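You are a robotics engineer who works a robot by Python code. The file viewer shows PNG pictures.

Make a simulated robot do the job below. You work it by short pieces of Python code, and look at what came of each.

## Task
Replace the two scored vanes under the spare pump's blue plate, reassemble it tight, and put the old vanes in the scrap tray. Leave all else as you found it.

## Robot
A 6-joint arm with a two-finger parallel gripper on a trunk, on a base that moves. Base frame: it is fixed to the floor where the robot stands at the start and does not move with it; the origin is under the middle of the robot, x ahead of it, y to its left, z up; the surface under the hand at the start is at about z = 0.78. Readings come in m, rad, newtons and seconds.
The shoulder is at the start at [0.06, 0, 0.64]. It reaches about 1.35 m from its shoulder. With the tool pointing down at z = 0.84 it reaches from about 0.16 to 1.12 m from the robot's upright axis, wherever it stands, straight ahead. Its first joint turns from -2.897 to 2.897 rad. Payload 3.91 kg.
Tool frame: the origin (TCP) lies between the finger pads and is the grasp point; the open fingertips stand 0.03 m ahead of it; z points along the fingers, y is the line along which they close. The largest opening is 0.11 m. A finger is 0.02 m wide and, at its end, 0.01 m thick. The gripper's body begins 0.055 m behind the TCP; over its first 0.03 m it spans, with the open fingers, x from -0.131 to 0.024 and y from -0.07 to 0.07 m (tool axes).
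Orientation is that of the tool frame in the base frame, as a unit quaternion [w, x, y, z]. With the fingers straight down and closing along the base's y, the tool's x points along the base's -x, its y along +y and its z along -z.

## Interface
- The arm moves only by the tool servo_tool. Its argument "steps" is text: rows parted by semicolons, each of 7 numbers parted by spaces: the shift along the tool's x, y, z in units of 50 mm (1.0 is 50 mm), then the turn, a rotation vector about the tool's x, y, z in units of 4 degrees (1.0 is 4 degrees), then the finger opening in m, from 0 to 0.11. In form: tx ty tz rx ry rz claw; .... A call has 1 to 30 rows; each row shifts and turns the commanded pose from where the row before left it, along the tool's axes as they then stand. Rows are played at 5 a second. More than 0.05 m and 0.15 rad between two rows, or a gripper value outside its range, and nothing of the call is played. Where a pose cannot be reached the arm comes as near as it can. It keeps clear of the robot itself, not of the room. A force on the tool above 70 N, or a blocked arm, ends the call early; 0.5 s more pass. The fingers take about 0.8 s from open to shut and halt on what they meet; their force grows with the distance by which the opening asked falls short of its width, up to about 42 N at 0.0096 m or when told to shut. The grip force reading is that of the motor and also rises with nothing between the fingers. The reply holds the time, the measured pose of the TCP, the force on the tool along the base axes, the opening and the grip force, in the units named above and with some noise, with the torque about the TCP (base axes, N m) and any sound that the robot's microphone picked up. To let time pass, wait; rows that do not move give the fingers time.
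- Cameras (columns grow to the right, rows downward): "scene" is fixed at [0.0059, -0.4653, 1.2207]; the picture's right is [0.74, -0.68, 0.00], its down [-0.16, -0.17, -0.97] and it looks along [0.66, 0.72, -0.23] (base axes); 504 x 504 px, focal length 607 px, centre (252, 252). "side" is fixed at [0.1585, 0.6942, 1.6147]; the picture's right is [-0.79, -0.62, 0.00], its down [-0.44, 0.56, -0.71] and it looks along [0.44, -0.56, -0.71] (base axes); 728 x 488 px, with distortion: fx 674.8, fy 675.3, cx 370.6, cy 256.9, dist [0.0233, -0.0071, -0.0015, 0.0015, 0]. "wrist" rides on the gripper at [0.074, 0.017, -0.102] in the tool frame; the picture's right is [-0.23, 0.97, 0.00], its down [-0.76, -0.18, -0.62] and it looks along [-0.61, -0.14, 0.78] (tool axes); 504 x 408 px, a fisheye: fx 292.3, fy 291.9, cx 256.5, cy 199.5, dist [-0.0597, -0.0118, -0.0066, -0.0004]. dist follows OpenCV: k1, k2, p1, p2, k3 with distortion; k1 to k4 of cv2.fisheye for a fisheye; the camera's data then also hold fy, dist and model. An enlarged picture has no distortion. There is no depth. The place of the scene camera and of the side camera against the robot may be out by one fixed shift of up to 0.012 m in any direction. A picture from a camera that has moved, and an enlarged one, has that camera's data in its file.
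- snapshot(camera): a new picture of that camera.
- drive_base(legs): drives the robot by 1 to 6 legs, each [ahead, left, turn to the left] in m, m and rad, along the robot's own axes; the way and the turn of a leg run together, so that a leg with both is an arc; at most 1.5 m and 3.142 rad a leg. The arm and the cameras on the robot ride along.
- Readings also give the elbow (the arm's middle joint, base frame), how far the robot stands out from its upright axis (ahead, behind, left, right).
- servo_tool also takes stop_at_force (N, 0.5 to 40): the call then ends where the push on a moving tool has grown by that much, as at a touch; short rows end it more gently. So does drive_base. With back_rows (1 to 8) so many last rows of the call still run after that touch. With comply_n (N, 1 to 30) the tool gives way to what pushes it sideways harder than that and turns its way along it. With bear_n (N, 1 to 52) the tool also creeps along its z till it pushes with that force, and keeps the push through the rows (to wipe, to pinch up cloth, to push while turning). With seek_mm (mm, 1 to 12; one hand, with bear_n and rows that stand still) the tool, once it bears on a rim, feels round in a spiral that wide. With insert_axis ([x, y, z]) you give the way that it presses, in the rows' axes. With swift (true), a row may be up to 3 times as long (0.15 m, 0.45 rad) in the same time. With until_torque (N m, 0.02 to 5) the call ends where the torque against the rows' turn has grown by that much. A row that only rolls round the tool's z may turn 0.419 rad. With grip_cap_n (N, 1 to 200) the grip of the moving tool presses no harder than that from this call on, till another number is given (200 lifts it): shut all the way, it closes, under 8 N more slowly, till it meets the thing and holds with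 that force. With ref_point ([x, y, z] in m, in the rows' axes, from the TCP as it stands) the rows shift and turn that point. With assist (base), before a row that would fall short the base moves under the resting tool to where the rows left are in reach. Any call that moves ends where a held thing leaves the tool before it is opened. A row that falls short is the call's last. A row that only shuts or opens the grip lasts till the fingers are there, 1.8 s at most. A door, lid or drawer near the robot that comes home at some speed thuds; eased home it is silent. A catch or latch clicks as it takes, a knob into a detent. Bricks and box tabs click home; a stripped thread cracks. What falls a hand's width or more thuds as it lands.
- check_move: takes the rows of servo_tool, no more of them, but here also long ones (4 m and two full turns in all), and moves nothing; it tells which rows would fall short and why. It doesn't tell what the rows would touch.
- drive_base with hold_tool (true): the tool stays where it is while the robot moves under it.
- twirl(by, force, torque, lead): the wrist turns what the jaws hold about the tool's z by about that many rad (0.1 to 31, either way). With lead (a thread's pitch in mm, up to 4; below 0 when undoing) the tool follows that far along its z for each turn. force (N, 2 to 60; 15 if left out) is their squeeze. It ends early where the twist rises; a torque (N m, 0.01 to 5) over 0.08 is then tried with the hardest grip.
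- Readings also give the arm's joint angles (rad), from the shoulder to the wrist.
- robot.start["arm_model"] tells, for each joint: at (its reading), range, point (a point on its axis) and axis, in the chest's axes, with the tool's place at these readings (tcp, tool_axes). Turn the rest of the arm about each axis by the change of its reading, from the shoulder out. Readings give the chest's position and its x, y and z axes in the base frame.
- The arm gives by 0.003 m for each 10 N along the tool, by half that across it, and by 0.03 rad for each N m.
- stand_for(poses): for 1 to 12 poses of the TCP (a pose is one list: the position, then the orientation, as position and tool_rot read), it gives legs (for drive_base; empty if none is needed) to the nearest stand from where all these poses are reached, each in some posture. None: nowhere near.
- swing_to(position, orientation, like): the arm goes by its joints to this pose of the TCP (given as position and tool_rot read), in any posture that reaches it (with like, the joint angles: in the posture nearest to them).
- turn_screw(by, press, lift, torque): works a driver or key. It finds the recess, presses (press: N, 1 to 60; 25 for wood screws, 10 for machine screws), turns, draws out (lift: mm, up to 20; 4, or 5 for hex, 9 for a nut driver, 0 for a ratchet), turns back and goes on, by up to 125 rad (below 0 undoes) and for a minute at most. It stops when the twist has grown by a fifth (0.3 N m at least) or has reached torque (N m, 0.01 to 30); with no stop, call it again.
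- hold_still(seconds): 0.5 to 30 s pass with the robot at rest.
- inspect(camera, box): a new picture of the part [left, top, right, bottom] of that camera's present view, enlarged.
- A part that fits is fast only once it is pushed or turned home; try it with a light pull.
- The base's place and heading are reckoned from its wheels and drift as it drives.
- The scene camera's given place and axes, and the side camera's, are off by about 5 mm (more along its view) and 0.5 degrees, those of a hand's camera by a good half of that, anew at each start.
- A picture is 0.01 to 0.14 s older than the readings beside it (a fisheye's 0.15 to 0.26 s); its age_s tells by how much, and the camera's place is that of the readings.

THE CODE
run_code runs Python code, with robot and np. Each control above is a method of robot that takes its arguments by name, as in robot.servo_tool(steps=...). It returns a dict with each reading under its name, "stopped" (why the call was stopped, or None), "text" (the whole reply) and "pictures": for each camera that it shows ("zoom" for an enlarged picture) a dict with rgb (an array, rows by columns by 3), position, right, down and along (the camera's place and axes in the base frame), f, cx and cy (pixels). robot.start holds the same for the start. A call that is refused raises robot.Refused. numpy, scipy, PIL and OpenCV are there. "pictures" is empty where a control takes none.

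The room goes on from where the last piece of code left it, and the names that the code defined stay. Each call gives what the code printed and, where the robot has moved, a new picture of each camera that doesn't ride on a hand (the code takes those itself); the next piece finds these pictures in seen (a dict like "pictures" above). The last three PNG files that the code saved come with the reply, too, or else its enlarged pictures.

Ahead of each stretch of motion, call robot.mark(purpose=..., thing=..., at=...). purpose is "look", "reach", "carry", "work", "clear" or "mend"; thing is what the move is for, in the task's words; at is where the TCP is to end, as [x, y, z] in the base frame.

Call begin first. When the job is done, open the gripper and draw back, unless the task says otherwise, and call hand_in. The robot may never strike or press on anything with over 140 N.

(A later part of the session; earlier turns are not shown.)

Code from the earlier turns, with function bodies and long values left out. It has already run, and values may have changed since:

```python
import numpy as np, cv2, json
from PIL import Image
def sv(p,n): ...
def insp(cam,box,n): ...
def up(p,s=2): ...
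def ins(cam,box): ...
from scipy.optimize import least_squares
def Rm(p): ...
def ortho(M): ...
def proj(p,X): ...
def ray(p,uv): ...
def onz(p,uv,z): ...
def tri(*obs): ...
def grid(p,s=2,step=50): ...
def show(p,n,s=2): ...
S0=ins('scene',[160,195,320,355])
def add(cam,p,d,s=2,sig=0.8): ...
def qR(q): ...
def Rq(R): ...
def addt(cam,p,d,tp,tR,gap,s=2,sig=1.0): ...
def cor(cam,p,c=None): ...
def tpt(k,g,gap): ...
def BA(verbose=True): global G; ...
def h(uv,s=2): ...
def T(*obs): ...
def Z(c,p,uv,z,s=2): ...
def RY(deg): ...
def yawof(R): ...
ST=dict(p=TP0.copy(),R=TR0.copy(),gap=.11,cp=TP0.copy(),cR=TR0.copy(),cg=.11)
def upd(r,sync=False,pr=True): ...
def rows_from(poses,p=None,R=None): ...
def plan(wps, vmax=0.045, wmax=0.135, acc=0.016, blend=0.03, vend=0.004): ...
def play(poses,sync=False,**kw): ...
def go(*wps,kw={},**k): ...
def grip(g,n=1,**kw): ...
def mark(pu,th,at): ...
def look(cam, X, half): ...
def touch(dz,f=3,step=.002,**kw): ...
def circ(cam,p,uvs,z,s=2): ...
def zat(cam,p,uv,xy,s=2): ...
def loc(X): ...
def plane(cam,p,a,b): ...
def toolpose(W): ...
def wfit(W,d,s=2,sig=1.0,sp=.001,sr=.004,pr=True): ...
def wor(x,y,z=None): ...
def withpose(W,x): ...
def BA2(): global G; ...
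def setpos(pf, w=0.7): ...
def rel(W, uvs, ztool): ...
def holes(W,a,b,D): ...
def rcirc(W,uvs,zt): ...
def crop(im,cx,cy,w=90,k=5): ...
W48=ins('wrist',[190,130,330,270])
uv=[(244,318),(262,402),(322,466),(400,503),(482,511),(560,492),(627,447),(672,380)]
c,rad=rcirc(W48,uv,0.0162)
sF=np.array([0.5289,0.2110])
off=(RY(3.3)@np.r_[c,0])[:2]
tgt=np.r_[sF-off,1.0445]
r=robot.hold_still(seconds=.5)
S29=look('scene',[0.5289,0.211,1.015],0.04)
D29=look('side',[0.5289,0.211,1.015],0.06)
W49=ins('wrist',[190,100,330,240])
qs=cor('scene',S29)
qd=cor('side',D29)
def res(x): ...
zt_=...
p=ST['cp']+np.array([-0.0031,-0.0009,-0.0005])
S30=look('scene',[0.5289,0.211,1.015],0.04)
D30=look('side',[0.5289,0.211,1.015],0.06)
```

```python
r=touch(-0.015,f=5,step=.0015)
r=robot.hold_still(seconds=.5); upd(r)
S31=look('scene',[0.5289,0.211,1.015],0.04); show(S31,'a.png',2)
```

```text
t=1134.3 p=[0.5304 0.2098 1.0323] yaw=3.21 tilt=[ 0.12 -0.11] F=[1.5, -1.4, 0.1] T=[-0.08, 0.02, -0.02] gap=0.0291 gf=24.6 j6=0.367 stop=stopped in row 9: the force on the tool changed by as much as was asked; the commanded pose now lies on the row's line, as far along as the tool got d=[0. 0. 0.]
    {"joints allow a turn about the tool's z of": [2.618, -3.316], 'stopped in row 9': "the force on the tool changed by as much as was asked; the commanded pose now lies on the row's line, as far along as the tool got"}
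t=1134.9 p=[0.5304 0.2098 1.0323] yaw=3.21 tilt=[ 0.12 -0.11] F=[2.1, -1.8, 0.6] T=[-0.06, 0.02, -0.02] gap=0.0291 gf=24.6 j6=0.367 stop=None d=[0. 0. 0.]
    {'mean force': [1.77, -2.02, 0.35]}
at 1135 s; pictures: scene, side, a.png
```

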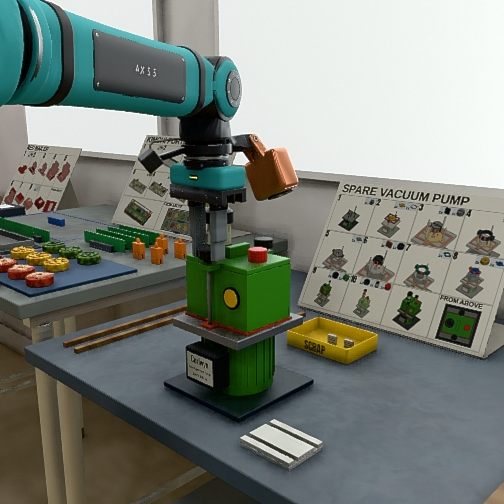

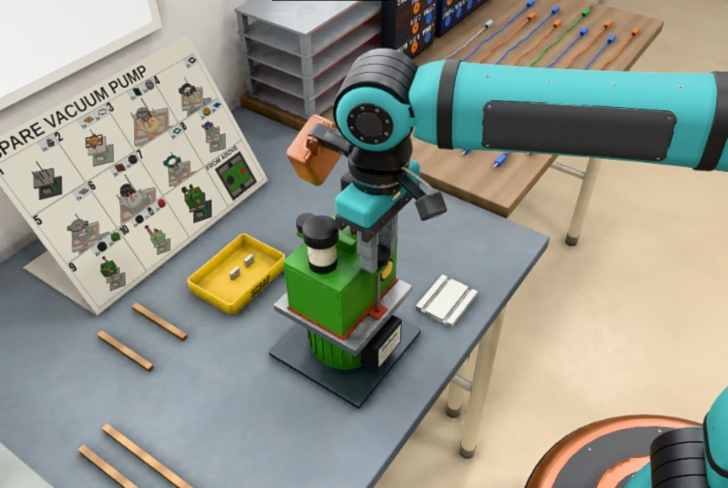

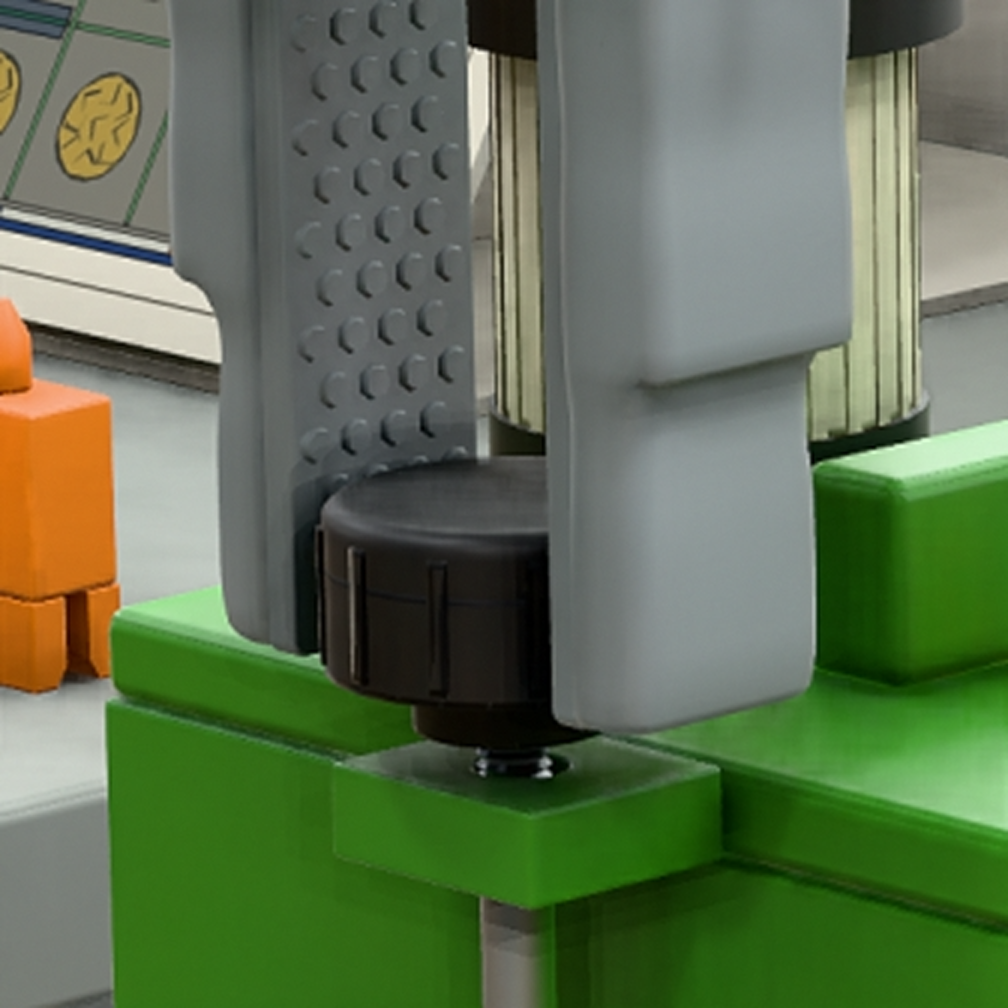

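```python
print(zat('scene',S31,(511,496),sF))
mark('work','black nut',[0.529,0.211,1.028])
r=robot.twirl(by=31,force=15,torque=.6,lead=1.0); upd(r,sync=True); ST['cg']=r['finger_gap']
S32=look('scene',[0.5289,0.211,1.015],0.04); show(S32,'a.png',2)
```

```text
1.0162
t=1197.9 p=[0.5282 0.21   1.0286] yaw=-127.02 tilt=[ 0.36 -0.21] F=[0.1, -0.3, 0.2] T=[-0.04, -0.02, 0.03] gap=0.0453 gf=0.1 j6=2.641 stop=None d=[0. 0. 0.]
    {'mean force': [-0.34, 0.25, 0.13], 'fingers rolled': 17.977, 'strokes': 7}
at 1198 s; pictures: scene, side, a.png
```

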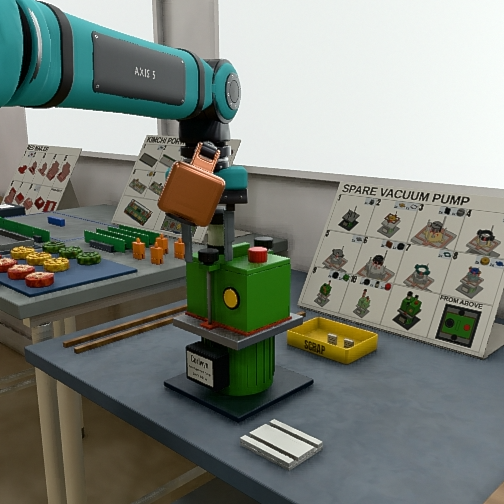

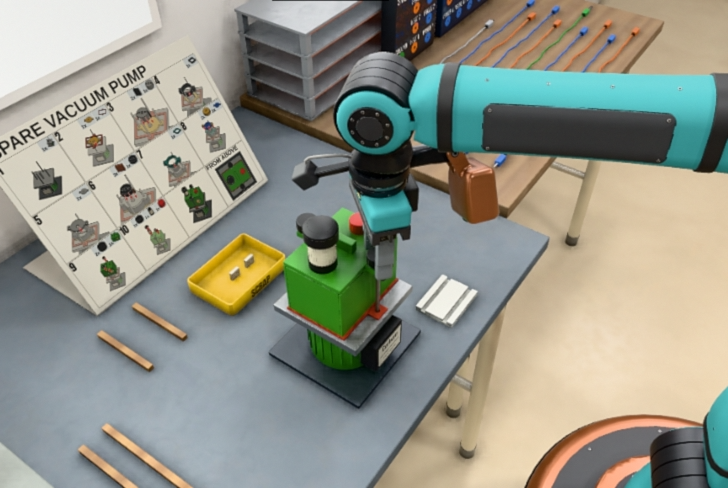

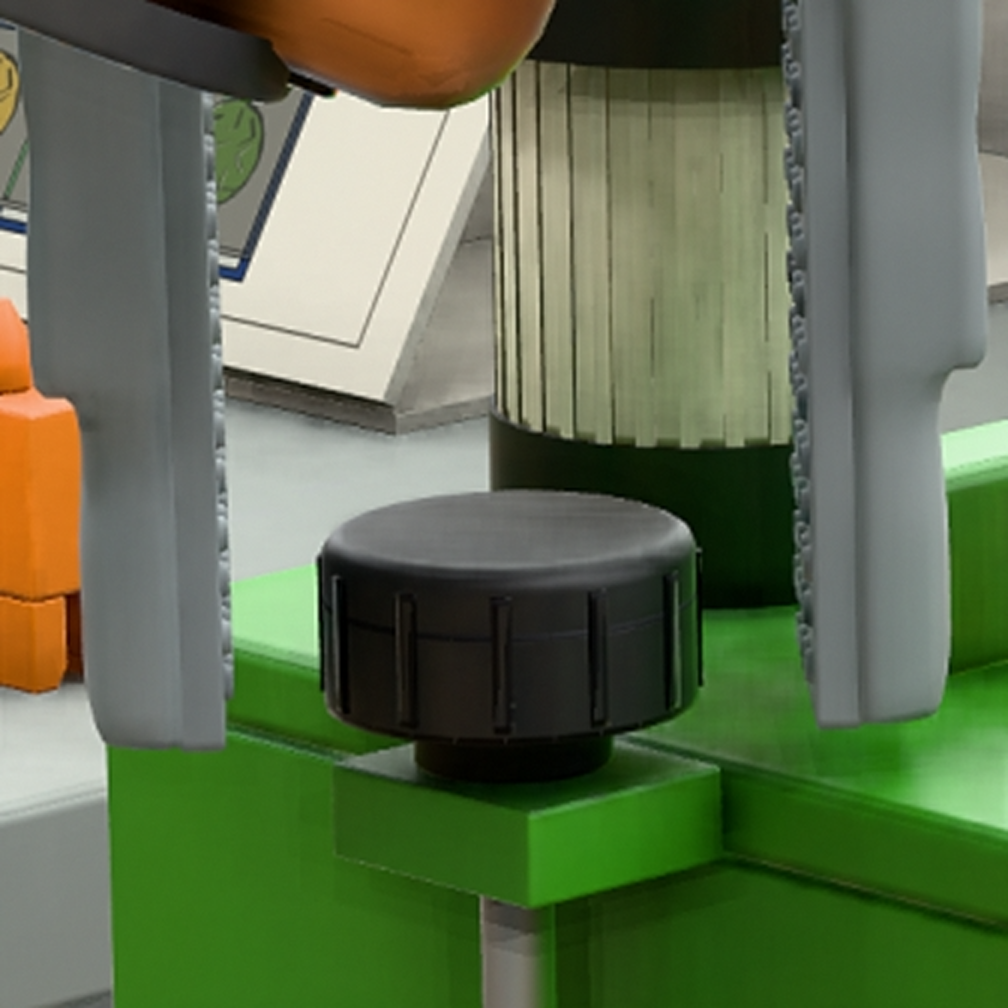

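```python
print(zat('scene',S32,(509,530),sF))
r=robot.twirl(by=16,force=15,torque=.6,lead=1.0); upd(r,sync=True); ST['cg']=r['finger_gap']
S33=look('scene',[0.5289,0.211,1.015],0.04); show(S33,'a.png',2)
Sx=ins('scene',[160,195,320,355]); show(Sx,'c.png',2)
a=up(S0,2); b=up(Sx,2)
Image.fromarray(np.concatenate([np.concatenate([crop(a,304,410,90,6),crop(b,304,410,90,6)],1),np.concatenate([crop(a,652,320,90,6),crop(b,652,320,90,6)],1)],0)).save('b.png')
```

```text
1.0134
t=1264.0 p=[0.5301 0.2103 1.0286] yaw=-96.16 tilt=[-0.2  -0.64] F=[0.2, 0.1, 0.6] T=[0.01, 0.01, -0.01] gap=0.0458 gf=0.1 j6=2.107 stop=it turns too hard, or the strokes slip, at about 0.58 N m d=[0. 0. 0.]
    {'mean force': [-0.3, -0.05, 0.08], 'fingers rolled': 8.727, 'strokes': 7}
at 1264 s; pictures: scene, side, a.png, c.png, b.png
```

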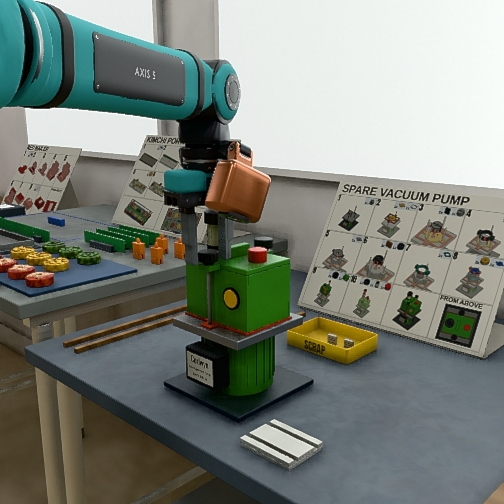

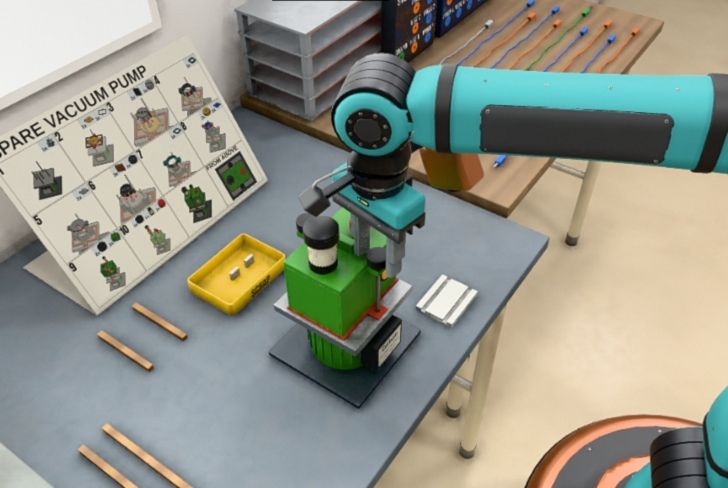

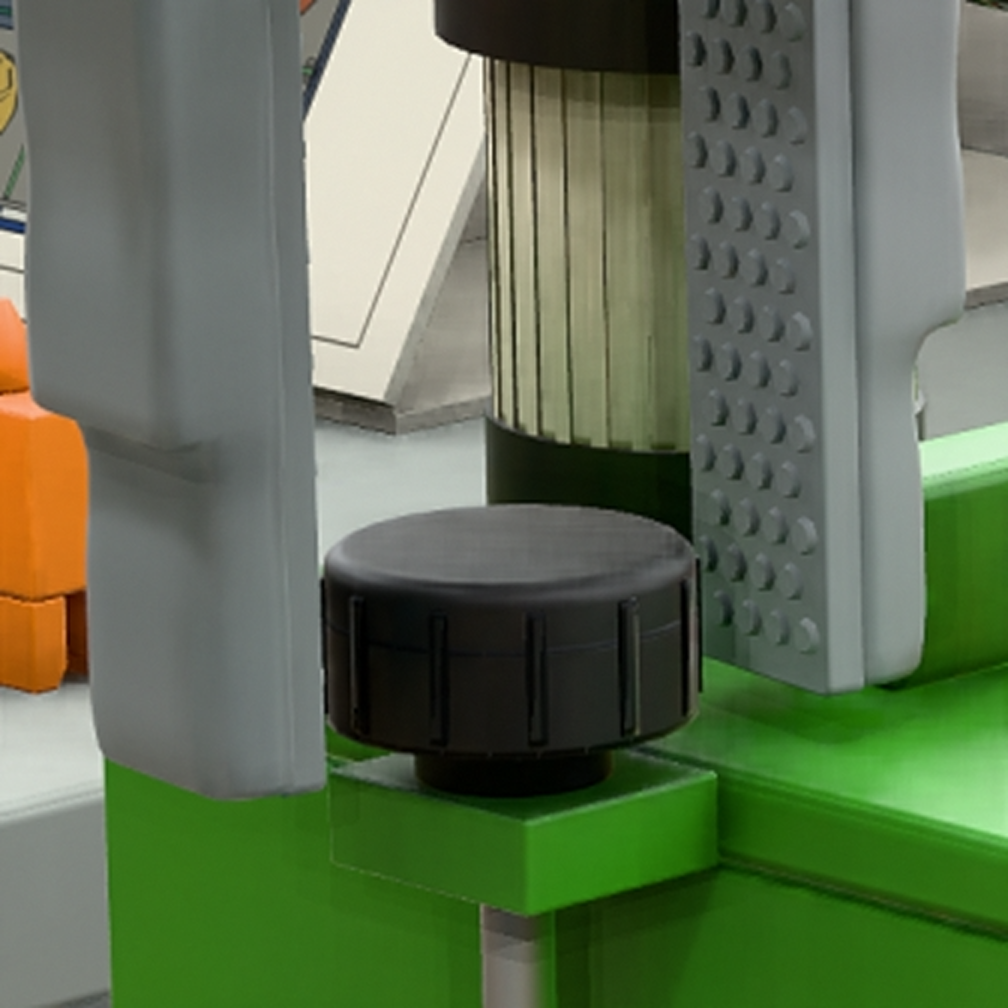

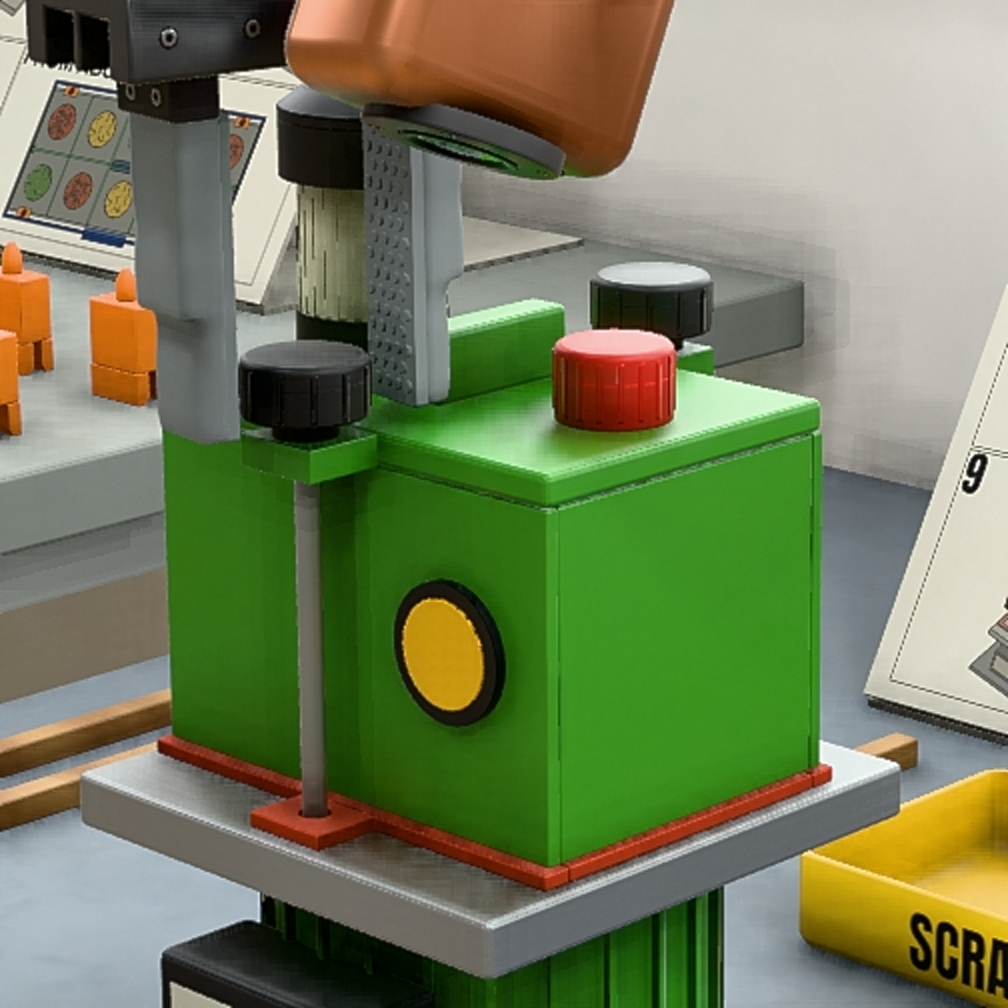

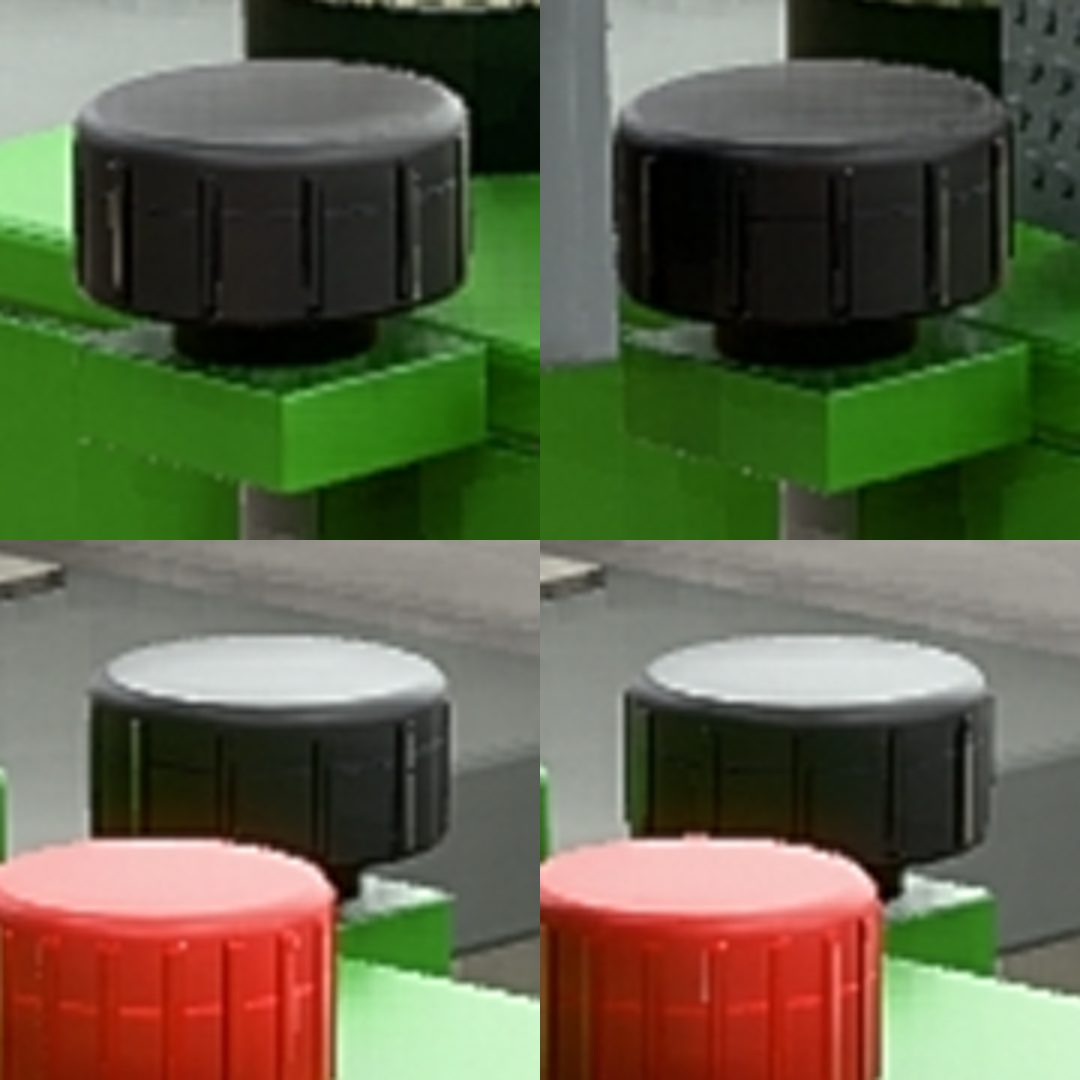

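```python
mark('clear','black nut',[0.45,0.21,1.18])
p=ST['cp'].copy()
go(([p[0],p[1],1.12],-96,0.05),([0.45,0.21,1.18],-96,0.06),blend=.035)
r=robot.hold_still(seconds=1.0); upd(r)
Sx=look('scene',[0.62,0.2,0.9],0.22); show(Sx,'a.png',2)
Dx=look('side',[0.66,0.22,0.87],0.24); show(Dx,'b.png',2)
a=robot.start['pictures']; 
s1=robot.snapshot(camera='scene')['pictures']['scene']['rgb']; d1=robot.snapshot(camera='side')['pictures']['side']['rgb']
im=np.zeros((504+488,1456,3),np.uint8); im[:504,:504]=a['scene']['rgb']; im[:504,728:728+504]=s1; im[504:,:728]=a['side']['rgb']; im[504:,728:]=d1
Image.fromarray(im).save('c.png')
```

```text
t=1266.3 p=[0.4469 0.2103 1.1811] yaw=-96.16 tilt=[-0.01 -0.16] F=[0.5, -0.4, -0.5] T=[-0.01, 0.02, -0.01] gap=0.0598 gf=0.0 j6=2.178 stop=None d=[-3.1  0.3  1.1]
    {"joints allow a turn about the tool's z of": [0.698, -5.061]}
t=1267.3 p=[0.4467 0.2104 1.1811] yaw=-96.16 tilt=[-0.01 -0.16] F=[0.3, 0.7, 0.9] T=[-0.01, -0.01, -0.04] gap=0.0598 gf=0.0 j6=2.178 stop=None d=[-3.3  0.4  1.1]
    {'mean force': [0.06, 0.02, 0.23]}
at 1267 s; pictures: scene, side, a.png, b.png, c.png
```

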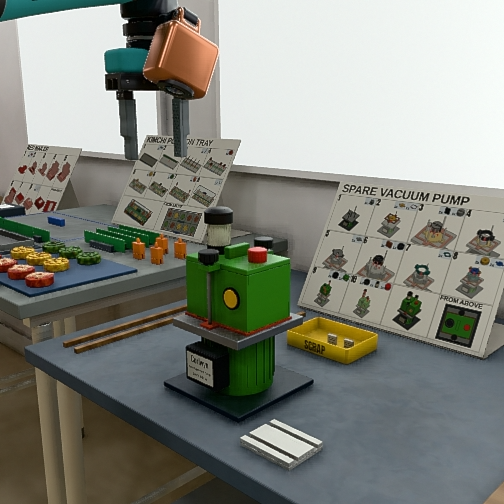

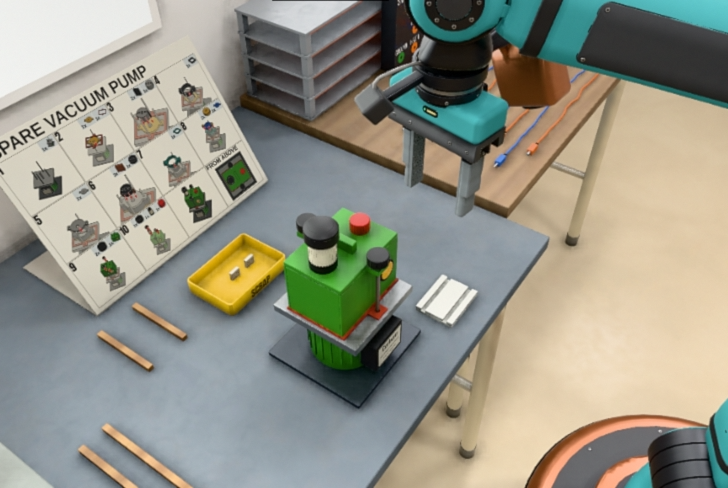

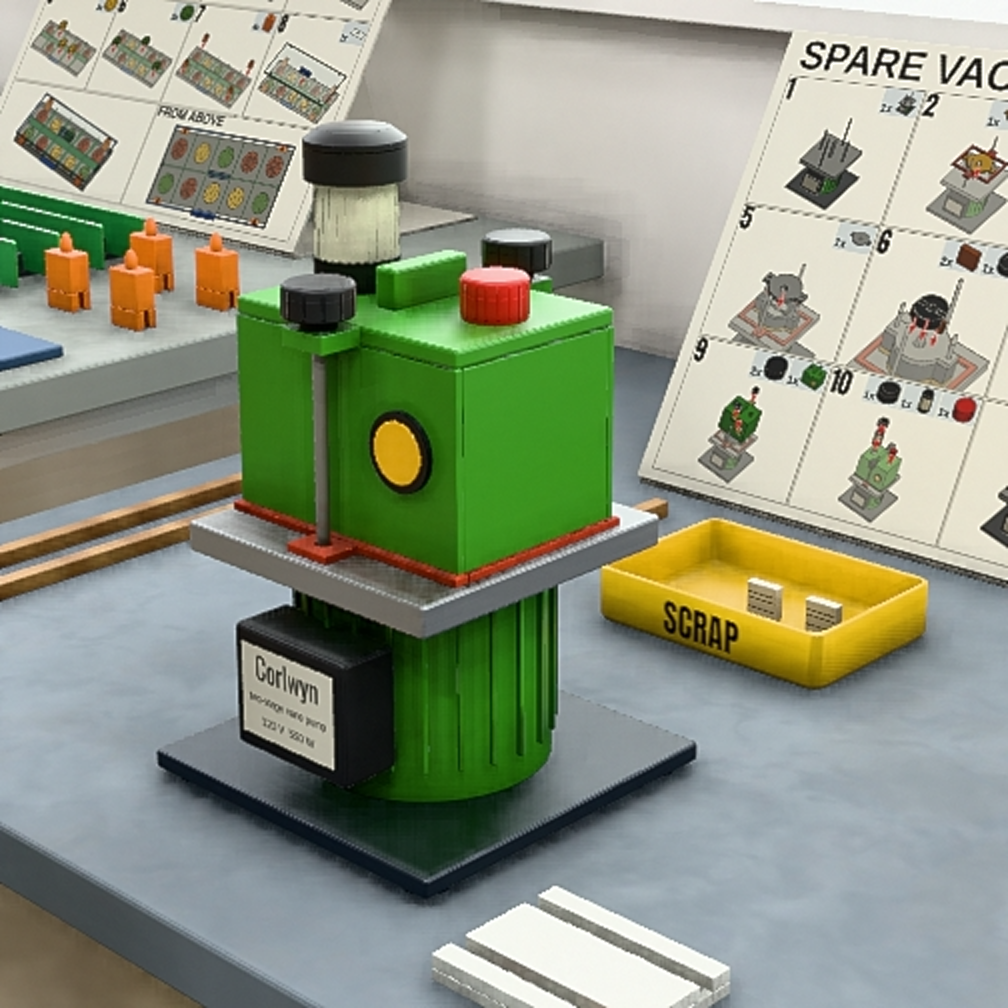

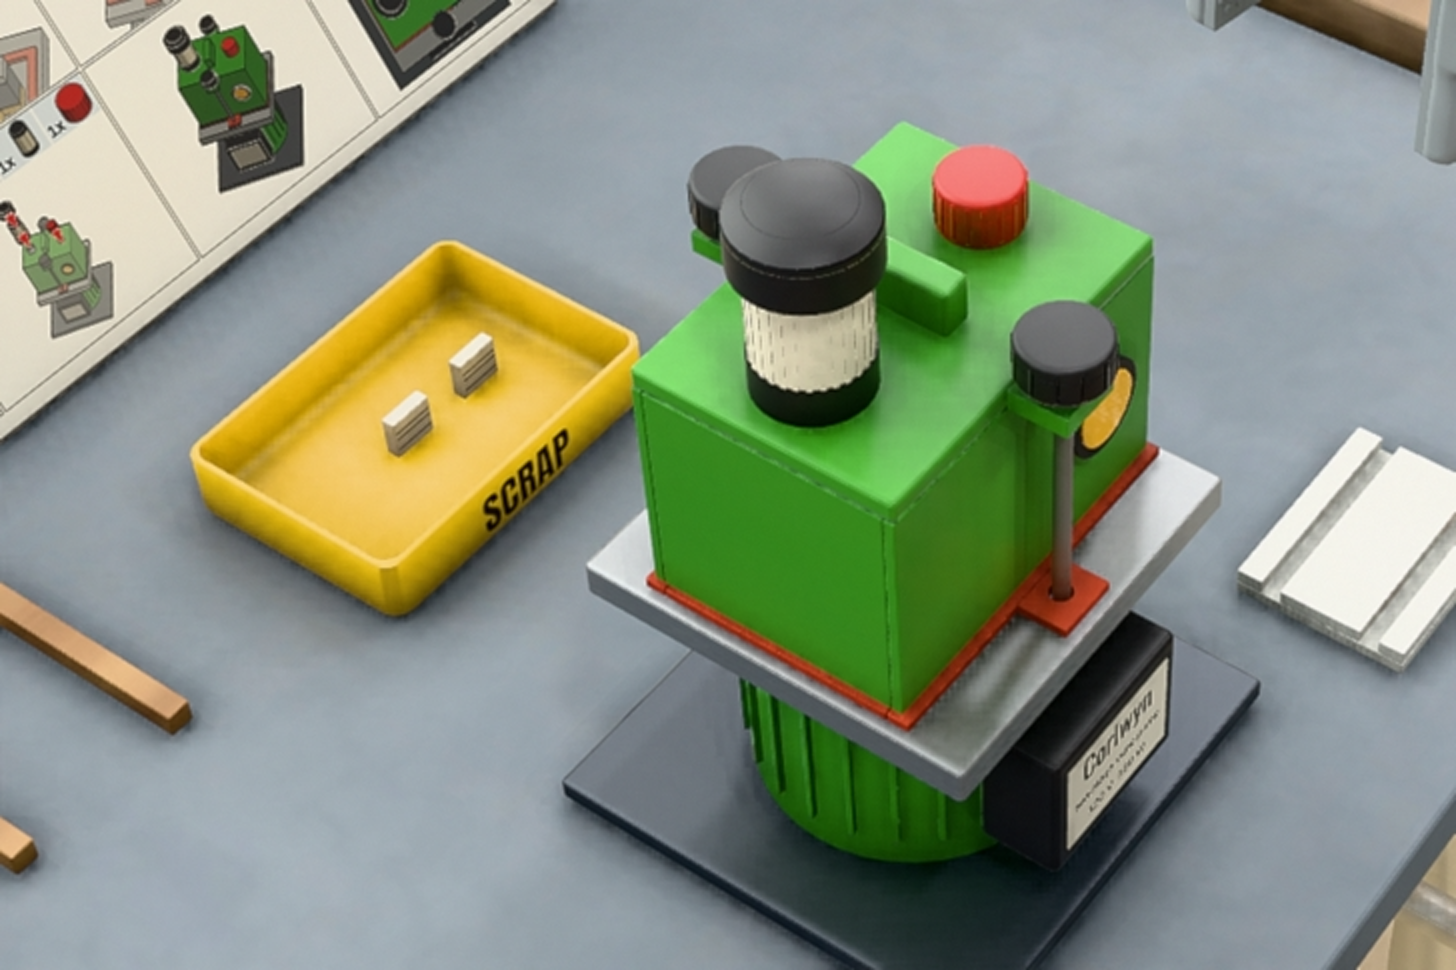

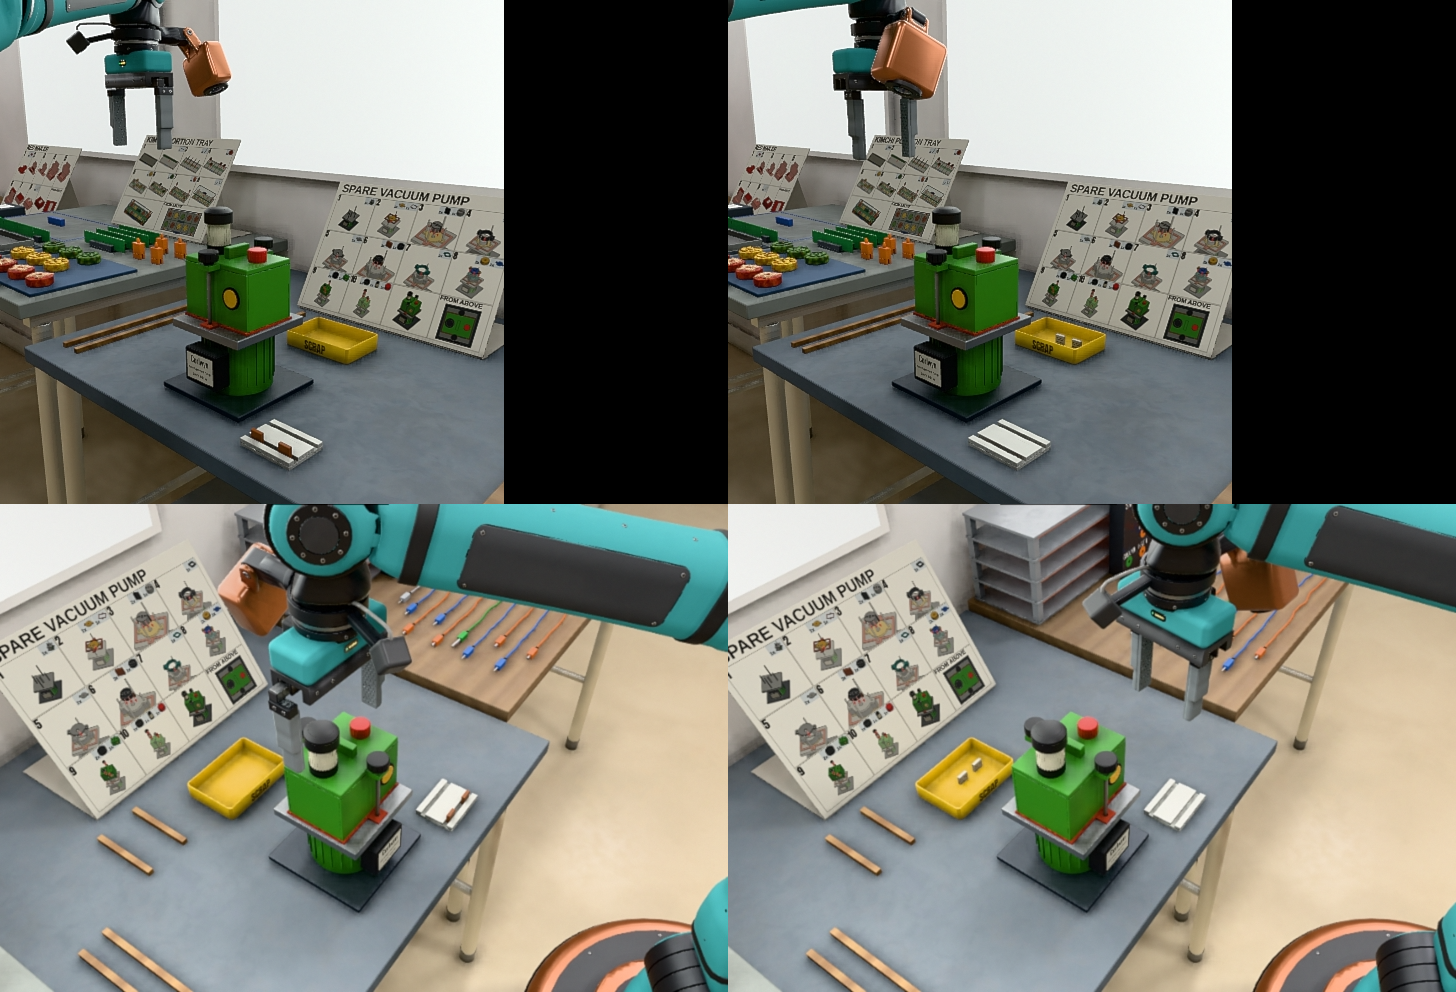

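Request:
hand_in()

```text
Handed in.
```

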